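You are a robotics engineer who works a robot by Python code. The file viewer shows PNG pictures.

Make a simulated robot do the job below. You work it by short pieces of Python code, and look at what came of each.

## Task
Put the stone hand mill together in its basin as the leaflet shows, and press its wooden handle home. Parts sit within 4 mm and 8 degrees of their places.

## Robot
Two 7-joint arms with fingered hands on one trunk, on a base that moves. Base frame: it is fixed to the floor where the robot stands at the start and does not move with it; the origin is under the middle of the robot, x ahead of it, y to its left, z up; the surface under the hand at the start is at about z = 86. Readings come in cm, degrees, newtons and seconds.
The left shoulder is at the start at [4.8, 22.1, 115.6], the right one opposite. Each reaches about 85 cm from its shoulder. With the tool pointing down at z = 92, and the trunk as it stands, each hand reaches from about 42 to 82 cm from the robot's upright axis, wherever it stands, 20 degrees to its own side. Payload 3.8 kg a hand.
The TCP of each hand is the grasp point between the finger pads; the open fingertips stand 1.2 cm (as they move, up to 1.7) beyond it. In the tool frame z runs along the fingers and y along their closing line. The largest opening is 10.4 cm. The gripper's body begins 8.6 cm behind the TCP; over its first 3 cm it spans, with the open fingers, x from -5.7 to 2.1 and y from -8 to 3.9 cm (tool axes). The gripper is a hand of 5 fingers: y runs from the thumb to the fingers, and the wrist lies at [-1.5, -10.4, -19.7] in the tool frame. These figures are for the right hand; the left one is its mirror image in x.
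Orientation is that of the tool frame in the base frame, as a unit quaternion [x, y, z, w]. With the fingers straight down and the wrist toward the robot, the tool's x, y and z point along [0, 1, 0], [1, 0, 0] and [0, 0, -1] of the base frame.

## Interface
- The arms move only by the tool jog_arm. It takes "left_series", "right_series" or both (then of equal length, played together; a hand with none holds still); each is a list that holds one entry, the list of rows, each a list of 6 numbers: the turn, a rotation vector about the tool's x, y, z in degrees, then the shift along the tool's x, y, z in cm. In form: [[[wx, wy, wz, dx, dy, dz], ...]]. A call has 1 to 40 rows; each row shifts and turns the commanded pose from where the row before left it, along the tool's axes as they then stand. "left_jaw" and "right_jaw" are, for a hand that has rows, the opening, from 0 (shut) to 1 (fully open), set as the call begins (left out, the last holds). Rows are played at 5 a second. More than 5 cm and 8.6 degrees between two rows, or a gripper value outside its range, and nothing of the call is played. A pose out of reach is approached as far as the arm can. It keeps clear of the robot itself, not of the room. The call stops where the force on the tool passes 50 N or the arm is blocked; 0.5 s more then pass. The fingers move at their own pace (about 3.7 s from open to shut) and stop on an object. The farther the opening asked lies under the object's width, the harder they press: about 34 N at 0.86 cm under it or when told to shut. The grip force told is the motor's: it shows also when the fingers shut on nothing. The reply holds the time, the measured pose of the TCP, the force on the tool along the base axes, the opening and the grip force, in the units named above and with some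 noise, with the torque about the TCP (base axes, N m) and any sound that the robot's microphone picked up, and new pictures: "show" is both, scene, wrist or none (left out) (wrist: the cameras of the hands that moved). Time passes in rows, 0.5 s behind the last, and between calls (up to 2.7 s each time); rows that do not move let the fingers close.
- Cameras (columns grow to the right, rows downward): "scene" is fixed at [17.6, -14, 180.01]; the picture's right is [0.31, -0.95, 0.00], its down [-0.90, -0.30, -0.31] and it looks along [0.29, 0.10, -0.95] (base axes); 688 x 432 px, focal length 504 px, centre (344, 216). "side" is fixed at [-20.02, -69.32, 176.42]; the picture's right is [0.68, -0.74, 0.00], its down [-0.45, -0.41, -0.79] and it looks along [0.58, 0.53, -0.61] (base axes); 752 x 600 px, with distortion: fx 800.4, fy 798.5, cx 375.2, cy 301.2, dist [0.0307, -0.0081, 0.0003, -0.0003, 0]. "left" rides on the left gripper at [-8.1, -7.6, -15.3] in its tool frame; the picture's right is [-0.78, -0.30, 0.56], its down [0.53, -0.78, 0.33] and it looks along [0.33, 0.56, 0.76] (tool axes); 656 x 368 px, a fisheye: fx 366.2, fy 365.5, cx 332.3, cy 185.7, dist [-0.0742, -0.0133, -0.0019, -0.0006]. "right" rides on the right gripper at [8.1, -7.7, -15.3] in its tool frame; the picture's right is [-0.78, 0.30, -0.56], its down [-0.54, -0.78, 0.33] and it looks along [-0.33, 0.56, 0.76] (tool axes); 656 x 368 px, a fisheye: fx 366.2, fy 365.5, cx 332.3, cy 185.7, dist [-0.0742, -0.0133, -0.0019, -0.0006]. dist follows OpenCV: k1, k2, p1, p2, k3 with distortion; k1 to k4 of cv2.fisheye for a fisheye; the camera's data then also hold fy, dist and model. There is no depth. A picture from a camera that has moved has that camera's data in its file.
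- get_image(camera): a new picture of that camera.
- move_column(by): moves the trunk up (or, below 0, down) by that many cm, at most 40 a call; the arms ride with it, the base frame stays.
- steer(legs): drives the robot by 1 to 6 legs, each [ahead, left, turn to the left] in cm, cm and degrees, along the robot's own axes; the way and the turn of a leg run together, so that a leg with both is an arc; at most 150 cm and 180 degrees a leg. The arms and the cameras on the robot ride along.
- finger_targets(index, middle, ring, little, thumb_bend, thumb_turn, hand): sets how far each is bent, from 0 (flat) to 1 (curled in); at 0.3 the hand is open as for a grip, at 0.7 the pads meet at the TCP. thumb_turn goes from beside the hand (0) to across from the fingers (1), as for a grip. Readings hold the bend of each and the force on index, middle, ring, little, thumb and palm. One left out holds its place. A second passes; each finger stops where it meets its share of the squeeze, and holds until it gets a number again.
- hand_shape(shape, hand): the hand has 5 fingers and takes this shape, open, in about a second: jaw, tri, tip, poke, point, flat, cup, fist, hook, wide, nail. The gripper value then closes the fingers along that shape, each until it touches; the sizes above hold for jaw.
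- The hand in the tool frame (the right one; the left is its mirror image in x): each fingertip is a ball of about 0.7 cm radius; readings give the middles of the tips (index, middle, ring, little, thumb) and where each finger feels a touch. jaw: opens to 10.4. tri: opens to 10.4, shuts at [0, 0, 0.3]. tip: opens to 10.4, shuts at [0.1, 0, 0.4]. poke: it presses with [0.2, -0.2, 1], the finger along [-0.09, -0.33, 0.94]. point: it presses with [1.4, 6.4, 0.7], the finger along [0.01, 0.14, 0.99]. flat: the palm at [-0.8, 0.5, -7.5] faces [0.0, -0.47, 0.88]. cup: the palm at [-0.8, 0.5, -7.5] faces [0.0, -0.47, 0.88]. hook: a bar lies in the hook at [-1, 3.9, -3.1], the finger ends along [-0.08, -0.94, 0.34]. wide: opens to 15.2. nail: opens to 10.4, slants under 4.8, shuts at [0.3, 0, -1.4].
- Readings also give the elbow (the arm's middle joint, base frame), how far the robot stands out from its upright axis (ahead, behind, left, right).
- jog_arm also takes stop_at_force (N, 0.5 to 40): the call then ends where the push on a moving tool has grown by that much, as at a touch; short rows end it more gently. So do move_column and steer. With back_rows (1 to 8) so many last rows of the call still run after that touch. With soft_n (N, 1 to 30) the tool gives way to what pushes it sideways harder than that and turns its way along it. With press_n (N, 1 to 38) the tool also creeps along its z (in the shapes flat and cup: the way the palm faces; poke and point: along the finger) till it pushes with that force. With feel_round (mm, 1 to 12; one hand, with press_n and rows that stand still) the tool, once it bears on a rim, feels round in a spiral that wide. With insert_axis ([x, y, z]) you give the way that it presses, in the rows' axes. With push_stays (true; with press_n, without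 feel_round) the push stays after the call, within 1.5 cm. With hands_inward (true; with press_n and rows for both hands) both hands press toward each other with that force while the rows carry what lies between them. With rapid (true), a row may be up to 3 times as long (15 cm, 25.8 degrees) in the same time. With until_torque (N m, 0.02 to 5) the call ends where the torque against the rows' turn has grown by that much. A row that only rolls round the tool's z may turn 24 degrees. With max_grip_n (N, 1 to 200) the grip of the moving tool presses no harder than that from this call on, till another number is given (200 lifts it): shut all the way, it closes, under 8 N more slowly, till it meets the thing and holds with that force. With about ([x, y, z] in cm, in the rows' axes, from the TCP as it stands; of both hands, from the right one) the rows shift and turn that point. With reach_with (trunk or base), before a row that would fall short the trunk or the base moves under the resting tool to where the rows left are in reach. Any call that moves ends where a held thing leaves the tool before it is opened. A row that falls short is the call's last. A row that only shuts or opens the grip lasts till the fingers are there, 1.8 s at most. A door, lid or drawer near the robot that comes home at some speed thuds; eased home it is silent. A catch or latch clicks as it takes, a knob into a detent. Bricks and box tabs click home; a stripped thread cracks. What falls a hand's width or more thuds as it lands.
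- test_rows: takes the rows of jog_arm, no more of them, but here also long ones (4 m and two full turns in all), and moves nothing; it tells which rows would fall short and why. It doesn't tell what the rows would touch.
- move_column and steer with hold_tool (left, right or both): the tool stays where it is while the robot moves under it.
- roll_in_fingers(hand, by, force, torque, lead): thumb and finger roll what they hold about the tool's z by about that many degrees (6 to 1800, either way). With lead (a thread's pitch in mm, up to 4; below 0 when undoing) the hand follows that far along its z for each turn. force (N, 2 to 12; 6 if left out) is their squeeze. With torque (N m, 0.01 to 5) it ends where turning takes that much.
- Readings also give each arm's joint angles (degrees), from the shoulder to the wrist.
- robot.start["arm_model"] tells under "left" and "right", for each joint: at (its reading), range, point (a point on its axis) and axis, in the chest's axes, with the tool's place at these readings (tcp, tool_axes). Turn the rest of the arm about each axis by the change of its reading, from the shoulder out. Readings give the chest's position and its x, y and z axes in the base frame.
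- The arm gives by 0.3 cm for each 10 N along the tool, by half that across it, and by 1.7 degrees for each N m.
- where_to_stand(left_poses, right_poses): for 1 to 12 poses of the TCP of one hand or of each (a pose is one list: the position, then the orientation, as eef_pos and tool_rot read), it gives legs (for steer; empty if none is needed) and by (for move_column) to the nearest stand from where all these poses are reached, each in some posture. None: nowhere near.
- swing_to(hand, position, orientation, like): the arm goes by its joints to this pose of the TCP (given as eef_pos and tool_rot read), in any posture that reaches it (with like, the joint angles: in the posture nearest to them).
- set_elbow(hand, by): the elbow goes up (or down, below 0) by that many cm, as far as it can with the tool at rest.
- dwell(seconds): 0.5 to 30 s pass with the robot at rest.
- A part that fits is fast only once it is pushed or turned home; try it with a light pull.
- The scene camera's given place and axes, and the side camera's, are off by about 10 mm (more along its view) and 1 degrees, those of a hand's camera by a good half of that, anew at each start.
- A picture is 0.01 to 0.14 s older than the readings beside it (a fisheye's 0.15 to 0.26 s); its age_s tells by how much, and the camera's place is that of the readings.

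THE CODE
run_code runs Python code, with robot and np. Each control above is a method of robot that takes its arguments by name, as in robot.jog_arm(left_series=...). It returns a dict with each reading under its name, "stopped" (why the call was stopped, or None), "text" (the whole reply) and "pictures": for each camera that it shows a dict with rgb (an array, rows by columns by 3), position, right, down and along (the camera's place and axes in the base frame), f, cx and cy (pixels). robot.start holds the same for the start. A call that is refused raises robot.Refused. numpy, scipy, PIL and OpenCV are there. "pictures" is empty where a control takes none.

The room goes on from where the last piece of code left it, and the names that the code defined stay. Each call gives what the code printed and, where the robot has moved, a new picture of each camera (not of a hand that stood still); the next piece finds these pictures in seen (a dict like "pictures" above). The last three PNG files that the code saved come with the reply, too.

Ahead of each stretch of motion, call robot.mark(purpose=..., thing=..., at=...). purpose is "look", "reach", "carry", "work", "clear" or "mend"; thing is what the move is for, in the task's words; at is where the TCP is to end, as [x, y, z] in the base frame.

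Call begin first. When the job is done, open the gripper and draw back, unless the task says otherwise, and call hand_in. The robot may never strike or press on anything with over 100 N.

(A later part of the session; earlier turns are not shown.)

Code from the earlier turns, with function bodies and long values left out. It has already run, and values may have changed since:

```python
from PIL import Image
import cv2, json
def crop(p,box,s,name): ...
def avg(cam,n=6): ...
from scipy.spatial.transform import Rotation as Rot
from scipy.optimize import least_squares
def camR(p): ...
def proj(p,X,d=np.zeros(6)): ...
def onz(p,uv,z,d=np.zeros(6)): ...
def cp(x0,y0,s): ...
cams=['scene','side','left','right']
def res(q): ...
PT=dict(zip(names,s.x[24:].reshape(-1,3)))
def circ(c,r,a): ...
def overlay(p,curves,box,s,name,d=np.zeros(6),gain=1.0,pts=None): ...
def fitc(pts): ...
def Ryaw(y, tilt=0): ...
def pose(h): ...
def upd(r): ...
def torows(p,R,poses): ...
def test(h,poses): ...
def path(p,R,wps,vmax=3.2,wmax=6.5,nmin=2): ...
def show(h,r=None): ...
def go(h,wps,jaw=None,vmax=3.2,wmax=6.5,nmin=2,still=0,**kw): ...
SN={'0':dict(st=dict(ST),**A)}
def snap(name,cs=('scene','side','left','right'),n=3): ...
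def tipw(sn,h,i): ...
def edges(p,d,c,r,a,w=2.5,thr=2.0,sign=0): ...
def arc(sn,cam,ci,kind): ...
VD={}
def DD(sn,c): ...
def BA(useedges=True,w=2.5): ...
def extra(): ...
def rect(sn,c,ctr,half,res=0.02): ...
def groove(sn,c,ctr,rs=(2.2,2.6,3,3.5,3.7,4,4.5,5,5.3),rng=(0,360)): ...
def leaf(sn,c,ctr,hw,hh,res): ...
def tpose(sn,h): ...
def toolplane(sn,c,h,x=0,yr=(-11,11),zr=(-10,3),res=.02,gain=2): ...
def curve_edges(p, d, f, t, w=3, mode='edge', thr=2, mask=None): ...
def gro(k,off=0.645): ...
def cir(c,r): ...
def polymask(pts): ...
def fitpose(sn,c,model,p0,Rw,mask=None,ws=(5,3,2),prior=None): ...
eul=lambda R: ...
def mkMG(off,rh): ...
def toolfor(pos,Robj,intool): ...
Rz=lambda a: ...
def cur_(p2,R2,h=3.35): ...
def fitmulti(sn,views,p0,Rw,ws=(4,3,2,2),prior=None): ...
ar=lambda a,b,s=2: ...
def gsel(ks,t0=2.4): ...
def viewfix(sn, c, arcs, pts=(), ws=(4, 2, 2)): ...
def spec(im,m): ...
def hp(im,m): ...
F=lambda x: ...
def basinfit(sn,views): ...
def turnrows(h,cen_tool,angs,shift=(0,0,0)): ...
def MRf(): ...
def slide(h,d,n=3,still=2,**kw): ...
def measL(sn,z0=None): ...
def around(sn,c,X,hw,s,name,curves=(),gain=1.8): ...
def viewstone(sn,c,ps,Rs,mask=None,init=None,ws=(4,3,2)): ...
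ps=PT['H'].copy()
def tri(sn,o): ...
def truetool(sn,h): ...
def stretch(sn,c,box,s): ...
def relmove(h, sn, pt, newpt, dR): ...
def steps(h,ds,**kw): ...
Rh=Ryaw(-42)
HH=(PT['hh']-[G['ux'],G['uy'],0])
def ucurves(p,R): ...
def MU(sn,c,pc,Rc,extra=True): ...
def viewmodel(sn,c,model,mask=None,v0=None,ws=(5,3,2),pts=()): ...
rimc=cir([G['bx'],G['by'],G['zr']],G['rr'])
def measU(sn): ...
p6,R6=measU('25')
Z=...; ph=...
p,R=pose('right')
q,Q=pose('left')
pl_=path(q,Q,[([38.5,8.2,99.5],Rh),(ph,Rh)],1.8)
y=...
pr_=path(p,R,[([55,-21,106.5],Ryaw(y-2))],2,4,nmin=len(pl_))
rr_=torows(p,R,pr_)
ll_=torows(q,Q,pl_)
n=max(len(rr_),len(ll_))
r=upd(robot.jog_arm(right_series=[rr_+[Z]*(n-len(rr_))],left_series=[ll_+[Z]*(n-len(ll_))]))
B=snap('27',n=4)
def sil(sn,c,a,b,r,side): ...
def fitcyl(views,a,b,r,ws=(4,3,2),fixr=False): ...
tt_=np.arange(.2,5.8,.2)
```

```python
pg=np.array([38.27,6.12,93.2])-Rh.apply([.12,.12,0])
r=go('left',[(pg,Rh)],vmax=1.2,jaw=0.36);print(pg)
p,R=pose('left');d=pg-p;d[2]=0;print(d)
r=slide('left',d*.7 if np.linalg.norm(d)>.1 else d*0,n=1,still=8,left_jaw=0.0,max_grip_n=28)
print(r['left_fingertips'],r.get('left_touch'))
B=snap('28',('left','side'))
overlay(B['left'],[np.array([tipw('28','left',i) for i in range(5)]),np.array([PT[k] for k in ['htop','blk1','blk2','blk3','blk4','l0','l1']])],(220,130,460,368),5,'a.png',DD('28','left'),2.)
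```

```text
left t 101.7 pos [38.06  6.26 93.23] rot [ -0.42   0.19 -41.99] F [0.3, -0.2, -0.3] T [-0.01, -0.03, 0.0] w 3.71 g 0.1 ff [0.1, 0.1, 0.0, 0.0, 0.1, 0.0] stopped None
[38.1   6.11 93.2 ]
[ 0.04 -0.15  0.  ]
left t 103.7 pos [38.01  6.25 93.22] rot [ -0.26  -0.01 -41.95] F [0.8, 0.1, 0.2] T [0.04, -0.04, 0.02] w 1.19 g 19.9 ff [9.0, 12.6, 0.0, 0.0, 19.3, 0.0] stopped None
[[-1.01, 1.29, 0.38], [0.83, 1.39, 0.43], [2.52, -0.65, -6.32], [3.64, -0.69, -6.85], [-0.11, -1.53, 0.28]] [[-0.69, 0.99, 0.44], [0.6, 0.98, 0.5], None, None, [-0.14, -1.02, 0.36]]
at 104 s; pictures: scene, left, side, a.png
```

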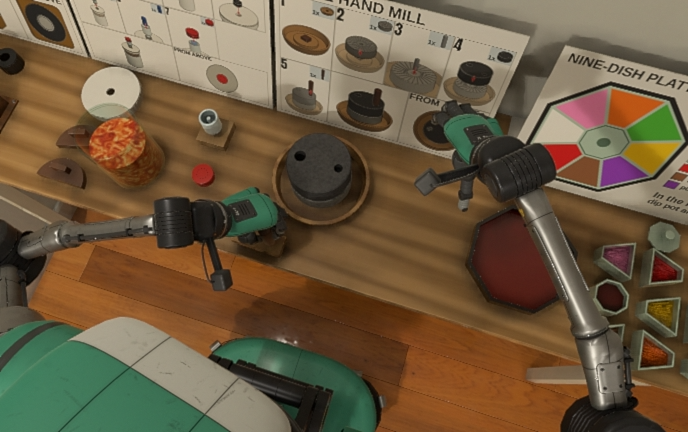

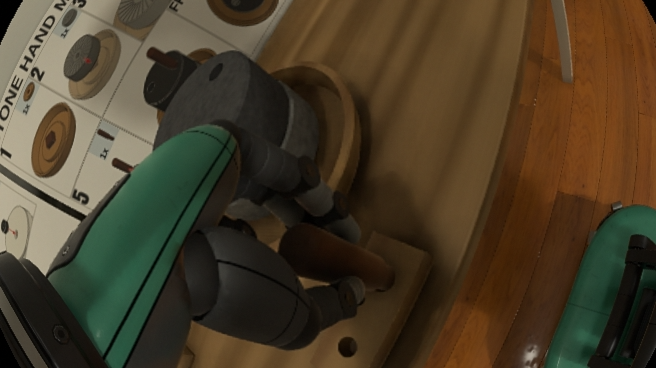

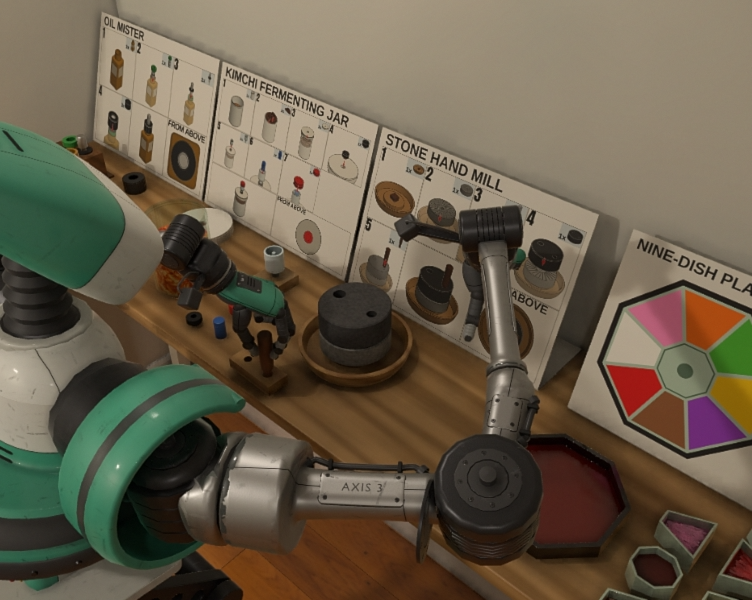

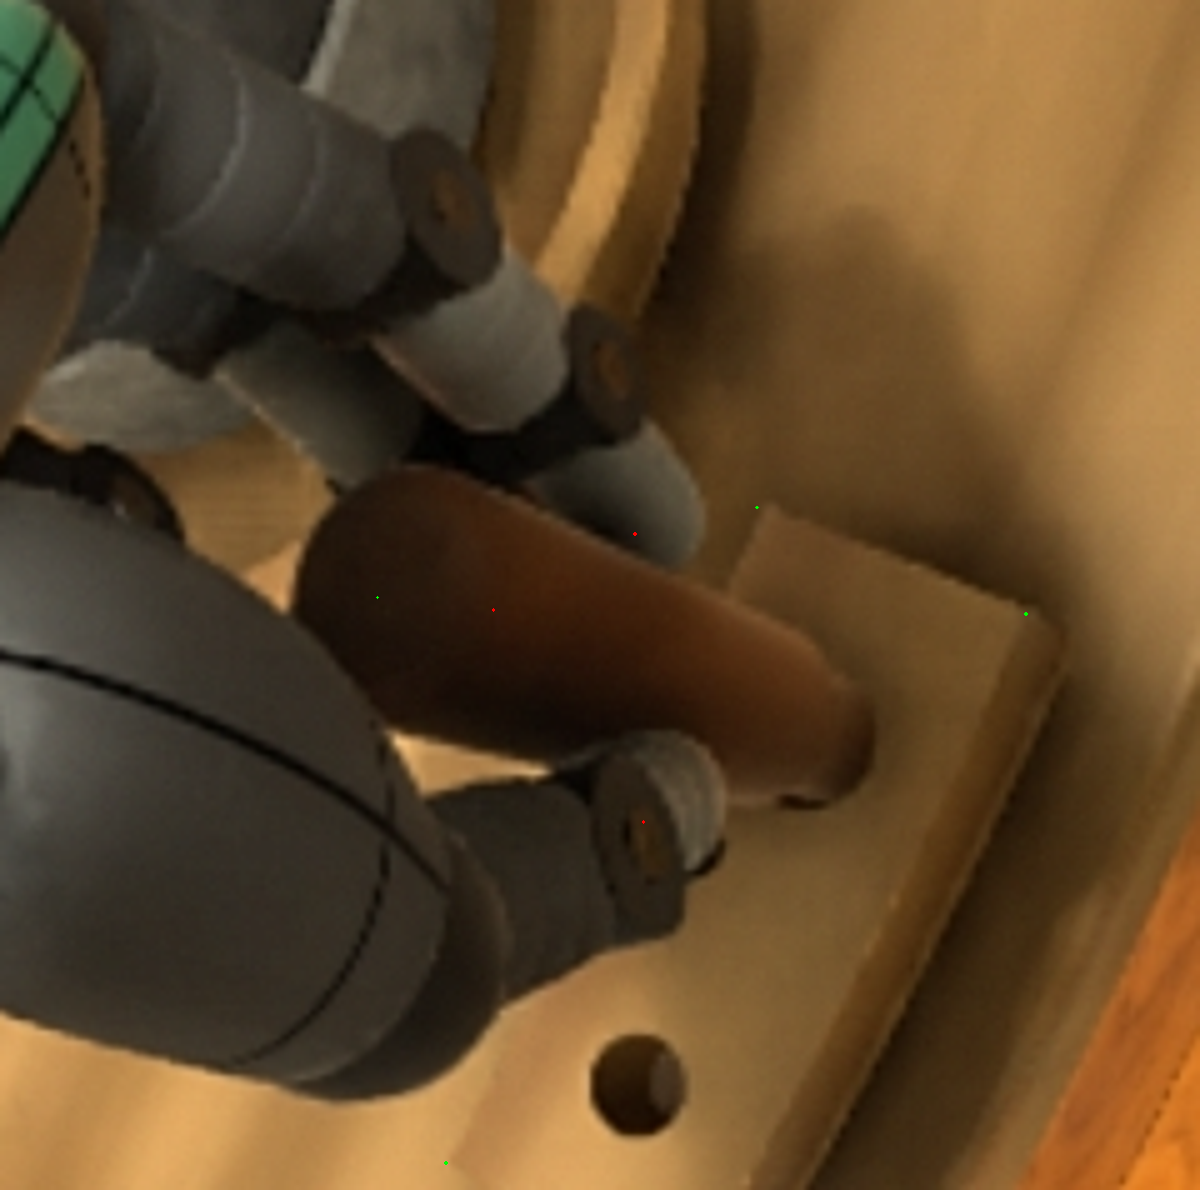

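```python
def viewstack(sn,c,v0=None,ws=(5,3,2),mask=None):
    C=np.array(SN[sn][c]['position'])-ps;a0=np.degrees(np.arctan2(C[1],C[0]))
    return viewmodel(sn,c,[(rimc,ar(a0-100,a0-50),'edge'),(rimc,ar(a0+50,a0+100),'edge'),(cir(ps-[0,0,3.38],6.0),ar(a0-60,a0+60),'edge')],mask,v0,ws)
print(viewstack('26','right'),viewstack('26','left'))
pu1,Ru1,e,Es=fitmulti('26',[(c,MU('26',c,p6,R6),None) for c in cams],p6-[0,0,.1],Rz(-2),(3,2,1.5));print('upper',pu1,eul(Ru1),e,'lower',ps)
hole=pu1+Ru1.apply(HH);print('hole',hole)
p,R=pose('left')
robot.mark(purpose='carry',thing='wooden handle',at=[float(hole[0]),float(hole[1]),101.])
r=go('left',[(p+[0,0,2.6],R)],vmax=.9)
if abs(r['left_ft_force'][2])<2 and r['left_width']>.8:
    r=go('left',[([39.3,5.6,100.5],Rh),([44.5,2.4,104.4],Rh),([49.5,-.7,104.9],Rh),([hole[0],hole[1],104.2],Rh)],vmax=2.6)
print(r['left_fingertips'],r.get('left_touch'))
B=snap('29',n=4)
cv_=ucurves(pu1,Ru1)
around('29','left',hole+[0,0,3],90,6,'a.png',cv_,2.2);around('29','right',hole+[0,0,3],60,8,'b.png',cv_,2.2);around('29','side',hole+[0,0,4],40,12,'c.png',cv_,2.2);
```

```text
[ 0.11  0.1  -0.1  -0.12  0.02 -0.04] [-0.05  0.32 -1.38  0.03  0.03 -1.59]
upper [53.23  0.87 96.25] [-0.38  0.1  -1.72] 0.3962063354491469 lower [53.12  0.73 91.7 ]
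hole [53.12 -2.94 96.28]
left t 105.0 pos [38.11  6.11 95.82] rot [ -0.36   0.03 -42.1 ] F [-0.2, -0.4, -1.0] T [0.0, 0.02, -0.01] w 1.19 g 19.6 ff [9.0, 12.6, 0.1, 0.0, 19.3, 0.1] stopped None
left t 108.1 pos [ 53.06  -2.91 104.18] rot [  0.1   -0.05 -41.95] F [0.5, -0.5, 0.0] T [0.01, -0.02, 0.03] w 1.18 g 19.9 ff [10.4, 12.3, 0.0, 0.0, 20.1, 0.0] stopped None
[[-1.01, 1.29, 0.38], [1.02, 1.29, 0.4], [2.46, -0.38, -6.6], [3.73, -0.5, -7.1], [-0.21, -1.51, 0.26]] [[-0.77, 0.95, 0.47], [0.66, 0.94, 0.37], None, None, [-0.13, -0.92, 0.25]]
left crop 286 187 6
right crop 66 9 8
side crop 331 253 12
at 108 s; pictures: scene, left, side, a.png, b.png, c.png
```

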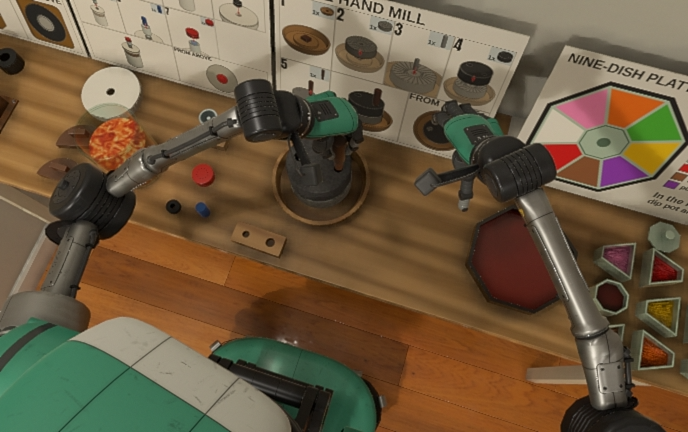

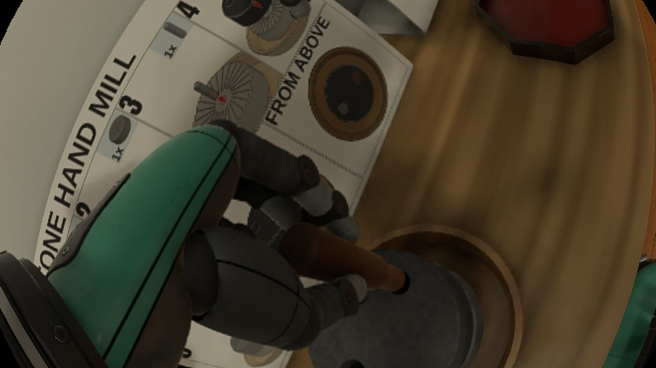

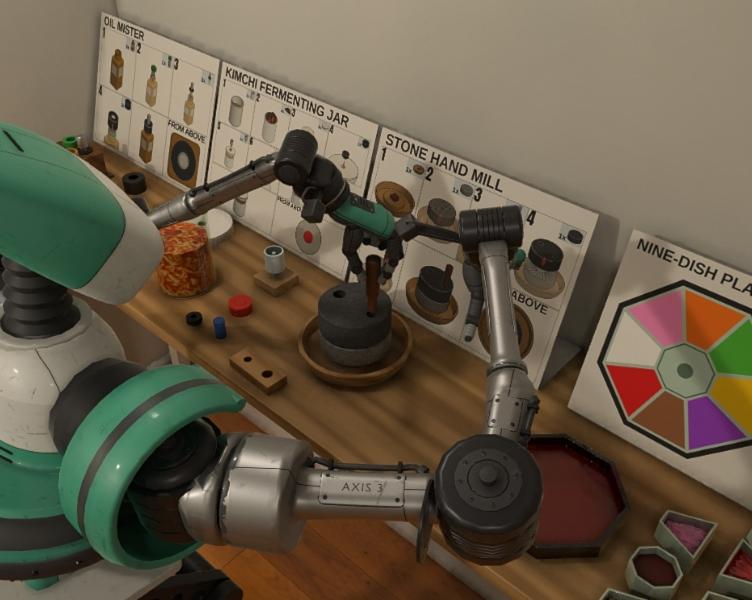

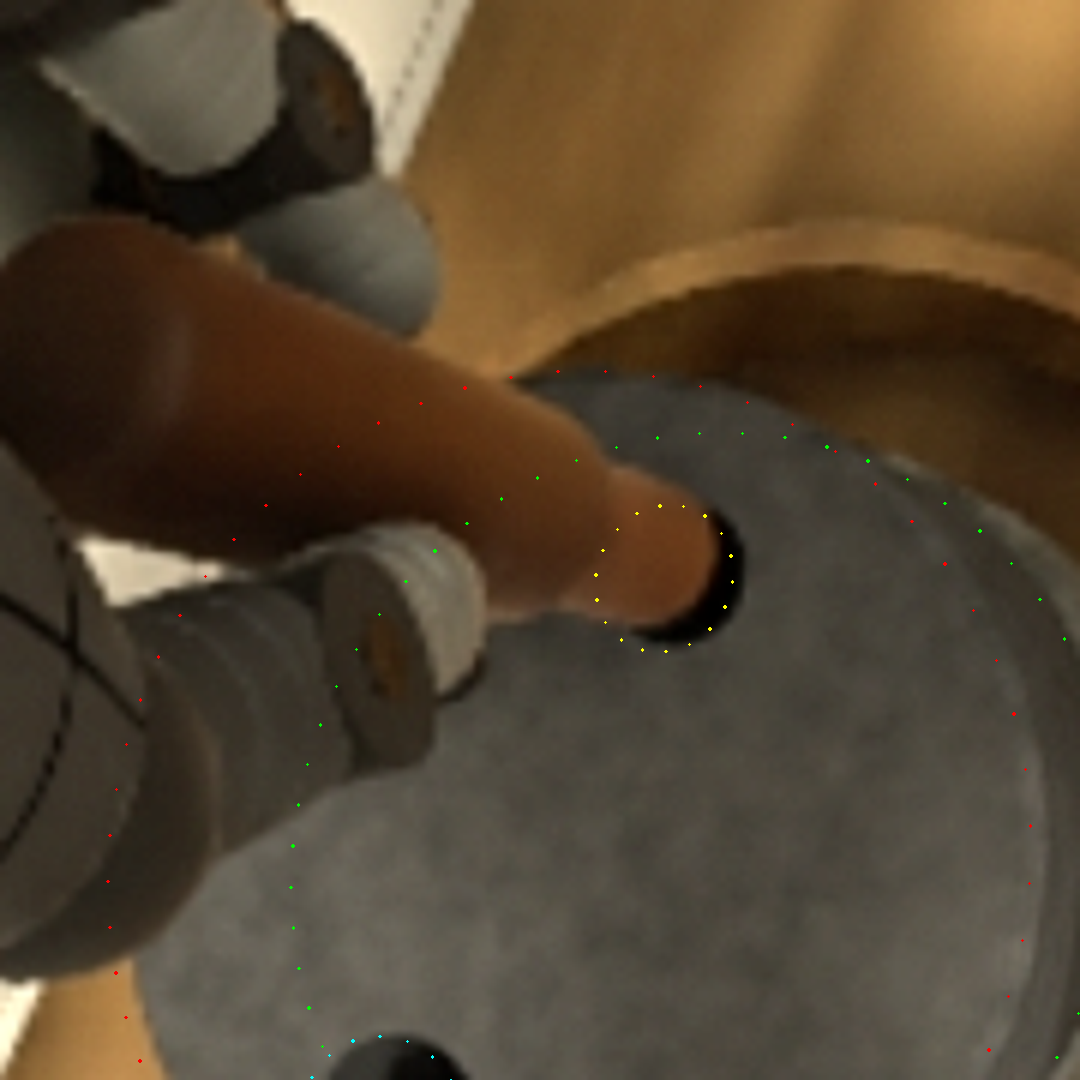

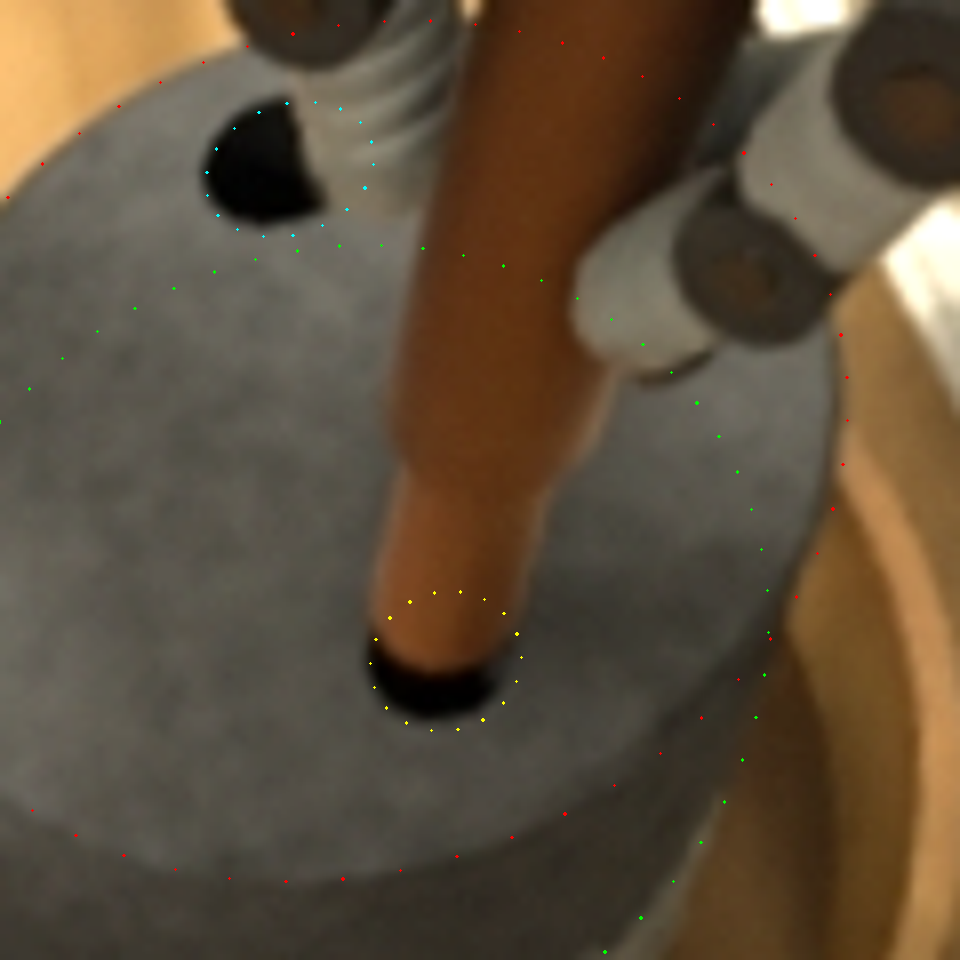

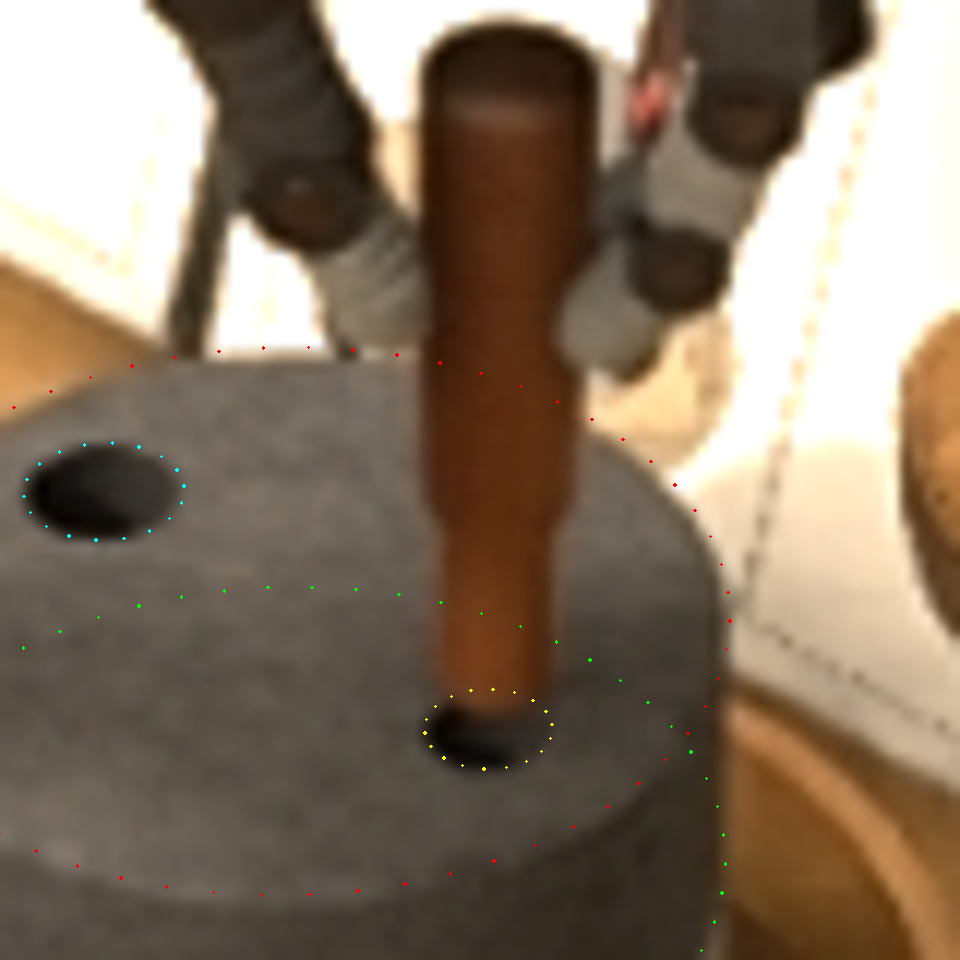

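```python
pu1,Ru1,e,Es=fitmulti('26',[(c,MU('26',c,p6,R6),None) for c in ['scene','side']],p6-[0,0,.1],Rz(-2),(3,2,1.5),prior=lambda q:np.degrees(q[3:5])/.05);print('upper',pu1,eul(Ru1),e,'lower',ps)
hole=pu1+Ru1.apply(HH);print('hole',hole)
def worldmodel(m,p,R): return [((lambda t,f=f:R.apply(f(t))+p),t,mode) for f,t,mode in m]
def redmask(sn,c):
    a=SN[sn][c]['rgb'].astype(float);m=((a[...,0]>1.65*a[...,1])&(a[...,0]>14)).astype(np.uint8)
    return cv2.dilate(cv2.morphologyEx(m,cv2.MORPH_OPEN,np.ones((3,3))),np.ones((5,5)))
def measH(sn,ztip):
    for c in ['left','right']:print(c,viewmodel(sn,c,worldmodel(MU(sn,c,pu1,Ru1),pu1,Ru1)+[(cir(hole,.83),ar(0,360,4),'edge')],redmask(sn,c),ws=(4,2,1.5)))
    t1=np.arange(.2,5.8,.2)
    a,b,rr,e=fitcyl([(sn,'left',t1),(sn,'right',t1),(sn,'side',t1)],np.r_[hole[:2]+[.08,-.05],ztip+3.4],np.r_[hole[:2]+[.15,-.08],ztip+9.8],1.11);print('grip',a,b,rr,e,'lean',np.degrees((b-a)[:2]/6.4))
    return a,b
a_,b_=measH('29',97.2)
t2=np.arange(0,1.6,.1)
a2,b2,r2,e=fitcyl([('29',c,t2) for c in ['left','right','side']],np.r_[a_[:2],97.6],np.r_[a_[:2],99.6],.76,(3,2));print('tenon',a2,b2,r2,e)
tip=a_+(a_-b_)*(3.2/6.4);print('tip by grip axis',tip)
cv_=[circ(hole,.83,ar(0,360,20)),circ(tip,.72,ar(0,360,20)),circ(a_,1.11,ar(0,360,20)),circ(b_,1.,ar(0,360,20))]
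ims=[around('29','left',hole+[0,0,4],75,4,'t.png',cv_,2.2),around('29','right',hole+[0,0,3],50,6,'t.png',cv_,2.2),around('29','side',hole+[0,0,5],37,8,'t.png',cv_,2.2)]
Image.fromarray(np.hstack([np.array(i.resize((600,600))) for i in ims])).save('t.png')
```

```text
upper [53.15  0.81 96.25] [-0.57 -0.02 -2.09] 0.20568077538788376 lower [53.12  0.73 91.7 ]
hole [53.02 -2.99 96.29]
left [-0.09 -0.   -0.13  0.02  0.02  0.05]
right [-0.    0.13  0.06 -0.03 -0.06  0.04]
grip [ 53.17  -3.04 100.6 ] [ 53.18  -3.13 107.  ] 1.1673894668203135 0.46958640873081414 lean [ 0.14 -0.81]
tenon [52.92 -3.12 97.6 ] [52.96 -3.11 99.6 ] 0.8171425634095679 0.13641550111025552
tip by grip axis [53.16 -3.   97.4 ]
left crop 296 199 4
right crop 75 18 6
side crop 334 252 8
at 108 s; pictures: t.png
```

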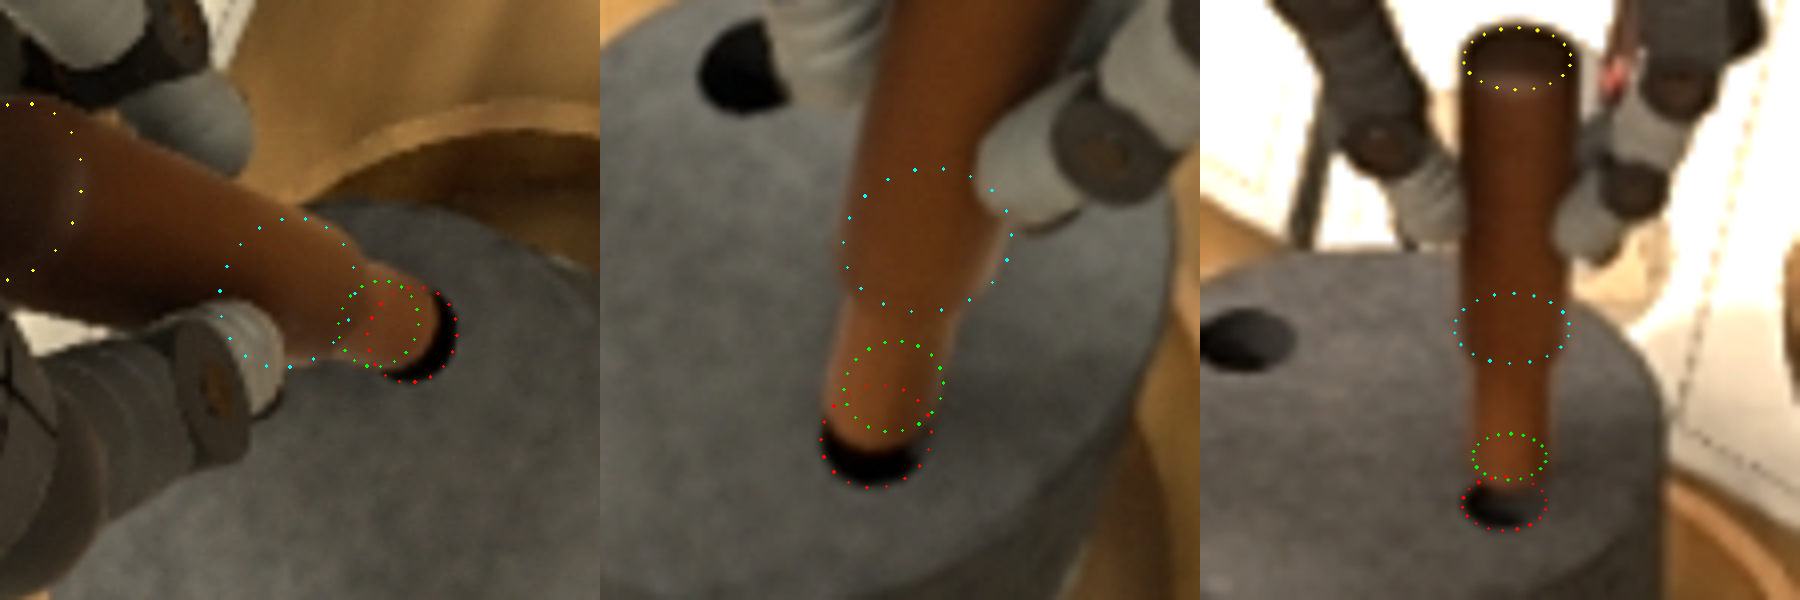

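```python
def fittip(sn,p0,r=.8):
    views=[]
    for c in ['left','right','side']:
        C=np.array(SN[sn][c]['position'])-p0;a0=np.degrees(np.arctan2(C[1],C[0]))
        views.append((c,[(cir([0,0,0],r),ar(a0-85,a0+85,5 if c!='side' else 15),'edge')],None))
    return fitmulti(sn,views,p0,Rz(0),(2.5,2,1.5),prior=lambda q:q[3:]*1e4)
tip,_,e,Es=fittip('29',np.array([52.95,-3.08,97.2]));print(tip,e,hole)
tp,tR=truetool('29','left');cc=tp+tR.apply([-.06,.15,.35]);print('contact centre',cc,'lean',np.degrees((cc-tip)[:2]/(cc-tip)[2]))
top,e=tri('29',dict(left=cp(286,187,6)(75,345),side=cp(331,253,12)(508,68)));print(top,e)
for z in [106.9,107.1,107.3]:print(onz(B['side'],cp(331,253,12)(508,68),z,DD('29','side')))
cv_=[circ(hole,.83,ar(0,360,20)),circ(tip,.8,ar(0,360,20)),circ(tip+(cc-tip)*.5,1.11,ar(0,360,20)),circ(tip+(cc-tip)*1.45,1.18,ar(0,360,20))]
ims=[around('29','left',hole+[0,0,6],85,4,'t.png',cv_,2.4),around('29','right',hole+[0,0,4],60,6,'t.png',cv_,2.2),around('29','side',hole+[0,0,5],37,8,'t.png',cv_,2.2)]
Image.fromarray(np.hstack([np.array(i.resize((640,640))) for i in ims])).save('t.png')
```

```text
[52.92 -3.12 97.44] 0.15679211238634316 [53.02 -2.99 96.29]
contact centre [ 53.12  -3.01 103.98] lean [1.69 0.93]
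[ 53.05  -3.25 107.18] [-0.09 -0.06 -0.23  0.3 ]
[ 53.42  -2.96 106.9 ]
[ 53.21  -3.15 107.1 ]
[ 53.    -3.34 107.3 ]
left crop 269 184 4
right crop 67 0 6
side crop 334 252 8
at 108 s; pictures: t.png
```

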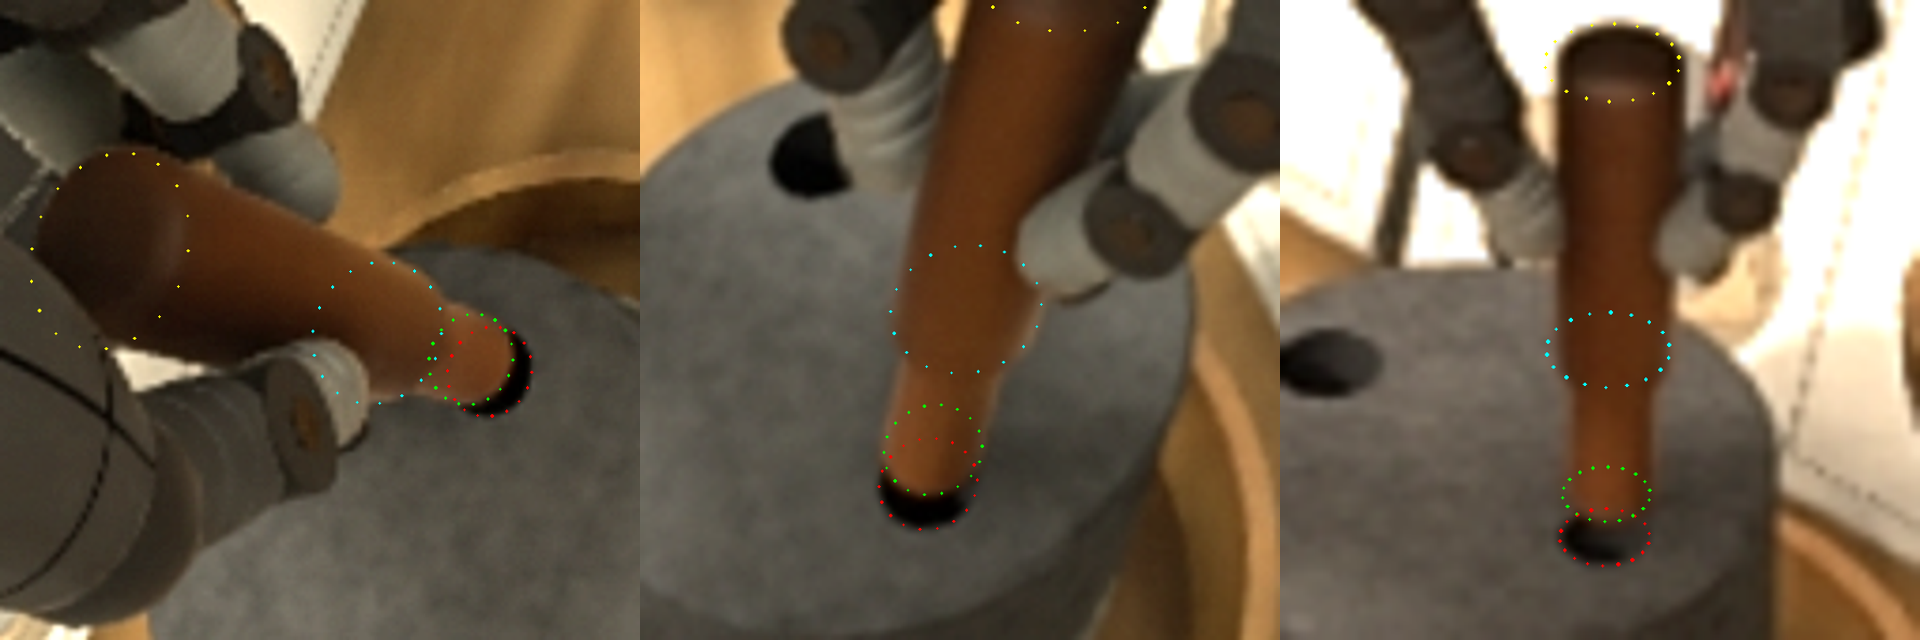

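```python
w=relmove('left','29',tip,[53.01,-3.01,96.75],Rot.from_euler('y',-1.4,degrees=True))
r=go('left',[w],vmax=.4,wmax=1)
B=snap('30',('left','right','side'),4)
for c in ['left','right']:print(c,viewmodel('30',c,worldmodel(MU('30',c,pu1,Ru1),pu1,Ru1),redmask('30',c),v0=VD[('29',c)],ws=(4,2,1.5)))
tp,tR=truetool('29','left');tipt=tR.inv().apply(tip-tp);tp,tR=truetool('30','left');t0=tp+tR.apply(tipt);print(t0)
tip2,_,e,Es=fittip('30',t0);print(tip2,e,hole)
cv_=[circ(hole,.83,ar(0,360,20)),circ(tip2,.8,ar(0,360,20))]
ims=[around('30','left',hole+[0,0,1],40,8,'t.png',cv_,2.4),around('30','right',hole+[0,0,1],30,10,'t.png',cv_,2.2),around('30','side',hole+[0,0,1],20,16,'t.png',cv_,2.2)]
Image.fromarray(np.hstack([np.array(i.resize((640,640))) for i in ims])).save('t.png')
```

```text
left t 109.1 pos [ 53.04  -2.87 103.45] rot [  0.66  -1.05 -41.95] F [0.7, -0.3, 0.1] T [0.0, 0.0, 0.02] w 1.18 g 19.5 ff [10.3, 12.3, 0.1, 0.0, 20.0, 0.1] stopped None
left [-0.09 -0.15 -0.16  0.13  0.03  0.03]
right [-0.02  0.06  0.01 -0.08 -0.02 -0.04]
[53.06 -3.28 96.79]
[53.15 -3.1  96.77] 0.1279954182711612 [53.02 -2.99 96.29]
left crop 350 240 8
right crop 92 54 10
side crop 351 289 16
at 109 s; pictures: scene, left, side, t.png
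```

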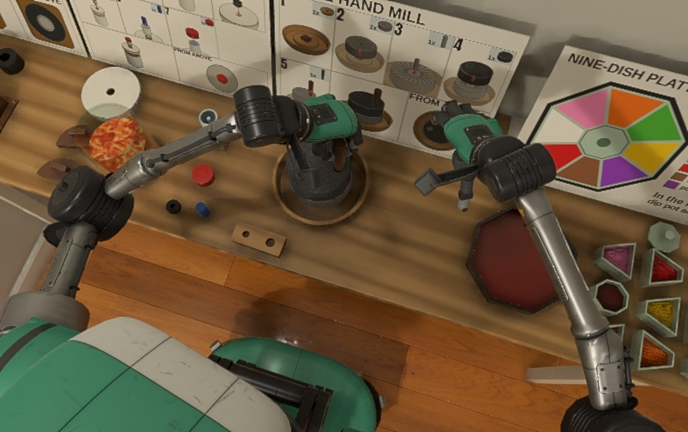

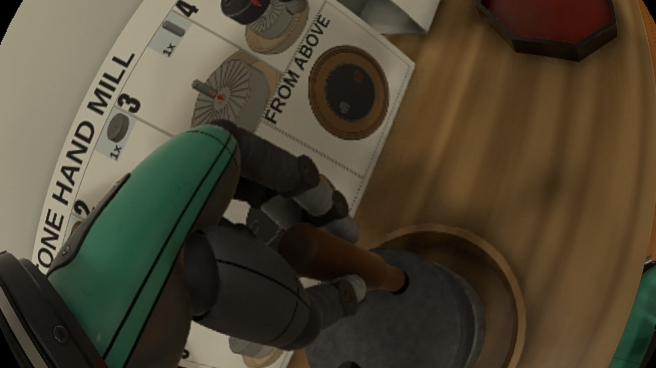

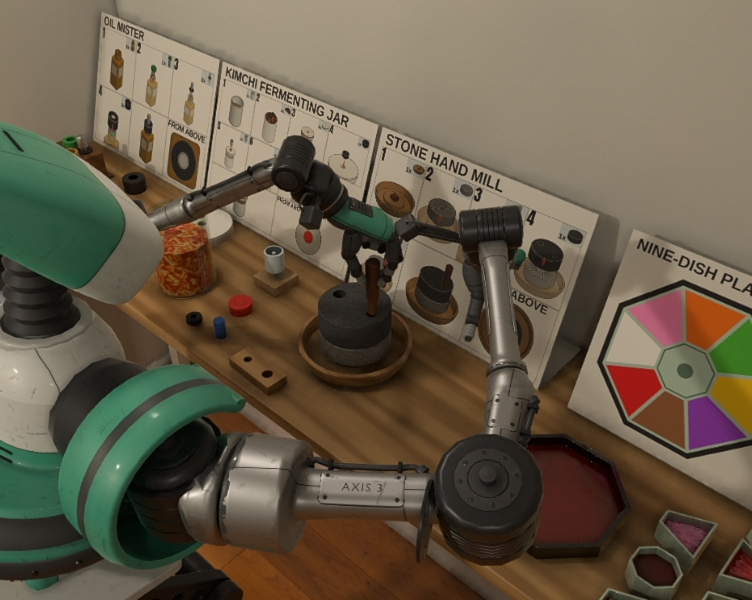

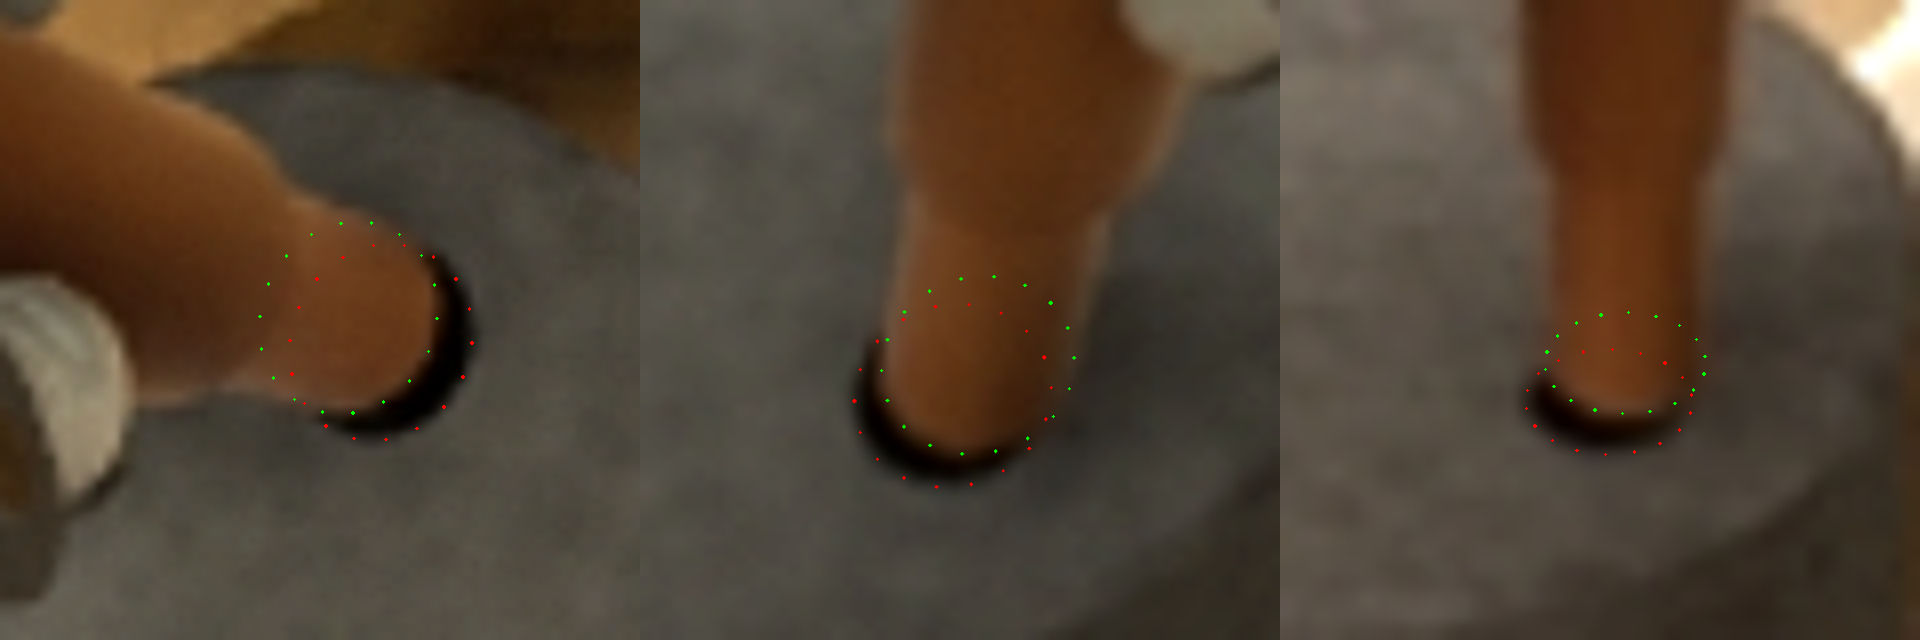

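```python
p_h0,R=pose('left')
r=steps('left',[[-.11,.1,-.05]]+[[0,0,-.25]]*12,stop_at_force=5)
print(p_h0-pose('left')[0]);print([l for l in r['text'].split('\n') if not l.startswith(('left_','right_'))])
B=snap('31',('left','right','side'),4)
for c in ['left','right']:VD[('31',c)]=VD[('30',c)]
cv_=[circ(hole,.83,ar(0,360,20))]
ims=[around('31','left',hole+[0,0,4],80,4,'t.png',cv_,2.4),around('31','right',hole+[0,0,3],53,6,'t.png',cv_,2.2),around('31','side',hole+[0,0,4],32,10,'t.png',cv_,2.2)]
Image.fromarray(np.hstack([np.array(i.resize((640,640))) for i in ims])).save('t.png')
```

```text
left t 111.3 pos [ 53.    -2.62 101.92] rot [  0.71  -0.94 -41.85] F [1.0, 0.6, -2.6] T [0.04, -0.07, 0.07] w 1.16 g 27.7 ff [16.0, 22.3, 0.0, 0.0, 25.7, 0.0] stopped stopped in row 9 (left hand): the force on the tool changed by as much as was asked; the commanded pose now lies on the row's line, as far along as the tool got
[ 0.04 -0.25  1.53]
['clock: 111.3', "left joints allow a turn about the tool's z of: [110.0, -150.0]", 'trunk travel left (down, up): [-23.3, 22.4]', 'robot x, y, heading: [0.07, 0.08, -0.2]', 'stands out: [64.2, 33.2, 38.0, 53.5]', 'chest position: [0.9, 0.02, 116.06]', 'chest axes: [[0.9912, 0.0001, -0.1326], [-0.0001, 1.0, 0.0], [0.1326, 0.0, 0.9912]]', "stopped in row 9 (left hand): the force on the tool changed by as much as was asked; the commanded pose now lies on the row's line, as far along as the tool got"]
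left crop 277 185 4
right crop 70 15 6
side crop 339 262 10
at 111 s; pictures: scene, left, side, t.png
```

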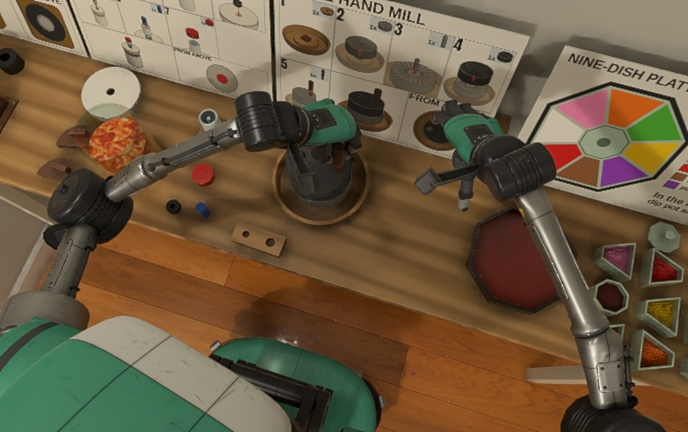

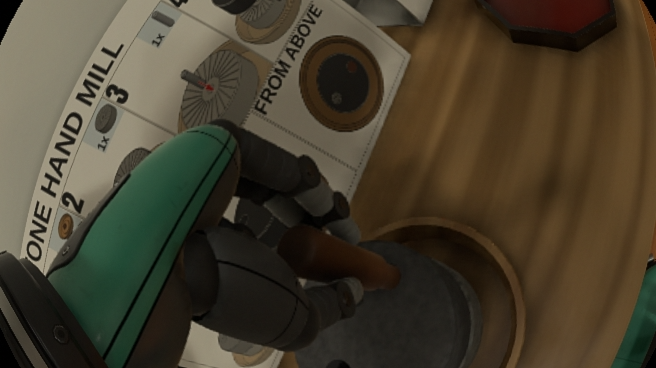

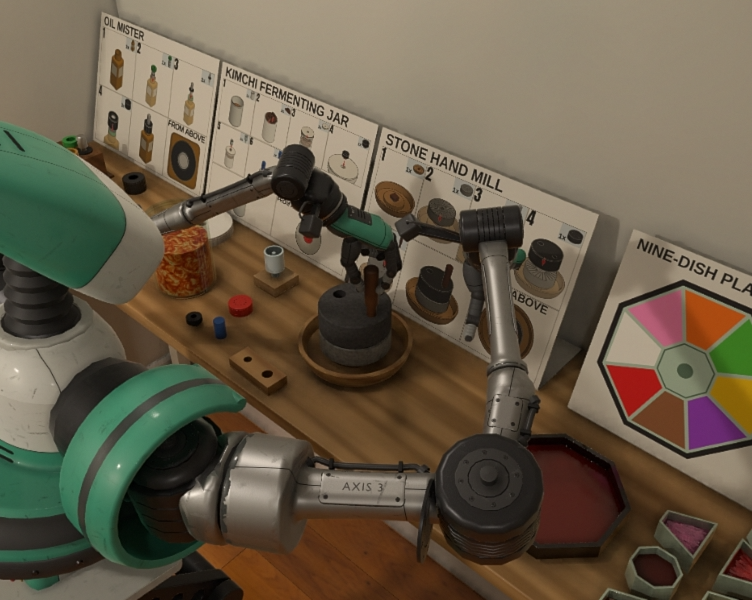

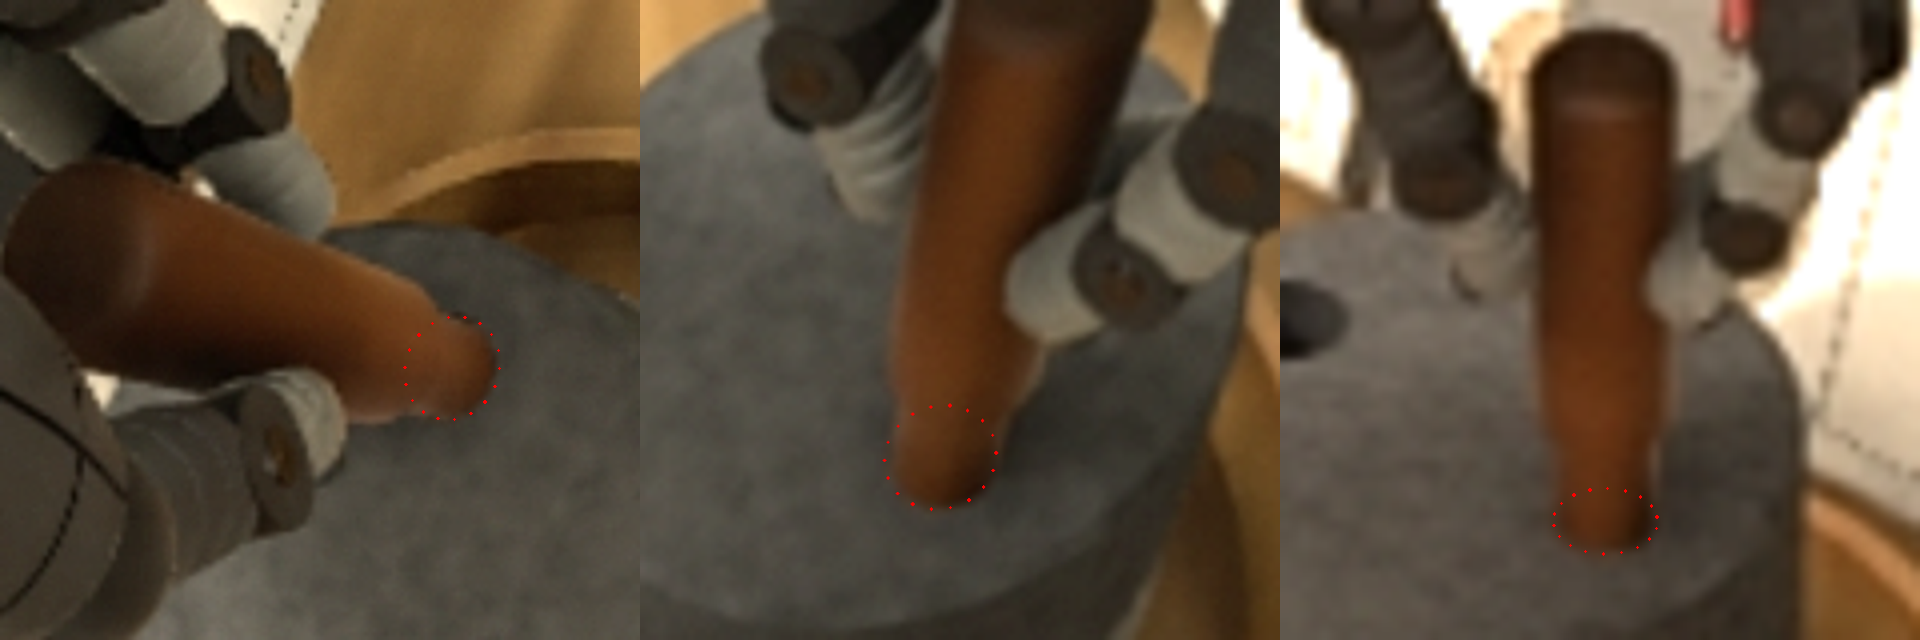

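```python
p,R=pose('left');axl=[float(x) for x in R.inv().apply([0,0,-1])]
robot.mark(purpose='work',thing='wooden handle',at=[float(p[0]),float(p[1]),float(p[2]-1.3)])
r=upd(robot.jog_arm(left_series=[[[0.]*6]*10],press_n=24,insert_axis=axl,max_grip_n=200));show('left')
print(r['left_mean force'],r['left_fingertips'],r.get('left_touch'))
print(p_h0-pose('left')[0]);print([l for l in r['text'].split('\n') if not l.startswith(('left_','right_'))])
def lookH(sn,prev):
    global B
    B=snap(sn,('left','right','side','scene'),4)
    for c in ['left','right']:VD[(sn,c)]=VD[(prev,c)]
    cv_=[circ(hole,.83,ar(0,360,20)),circ(hole+[0,0,7.3],1.0,ar(0,360,20))]
    ims=[around(sn,'left',hole+[0,0,4],80,4,'t.png',cv_,2.4),around(sn,'right',hole+[0,0,3],53,6,'t.png',cv_,2.2),around(sn,'side',hole+[0,0,4],32,10,'t.png',cv_,2.2)]
    Image.fromarray(np.hstack([np.array(i.resize((640,640))) for i in ims])).save('t.png')
lookH('32','31')
```

```text
left t 113.5 pos [ 52.64  -2.95 100.44] rot [  0.87  -2.27 -42.12] F [-2.9, -2.2, 18.9] T [-0.03, -0.09, -0.03] w 1.15 g 33.9 ff [24.5, 26.3, 0.0, 0.1, 35.1, 0.1] stopped None
[-1.4, -1.34, 13.51] [[-0.83, 0.84, 0.17], [1.1, 1.72, 0.44], [2.46, -0.38, -6.6], [3.73, -0.5, -7.1], [0.76, -1.12, 0.08]] [[-0.62, 0.7, 0.2], [0.91, 1.44, 0.49], None, None, [0.61, -0.75, 0.09]]
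[0.4  0.08 3.01]
['clock: 113.5', "left joints allow a turn about the tool's z of: [110.0, -150.0]", 'trunk travel left (down, up): [-23.3, 22.4]', 'robot x, y, heading: [0.06, 0.08, -0.2]', 'stands out: [63.9, 33.2, 38.3, 53.5]', 'chest position: [0.73, 0.04, 116.01]', 'chest axes: [[0.9916, 0.0, -0.1297], [0.0, 1.0, 0.0002], [0.1297, -0.0002, 0.9916]]', 'heard: snap']
left crop 253 185 4
right crop 75 15 6
side crop 339 262 10
at 114 s; pictures: scene, left, side, t.png
```

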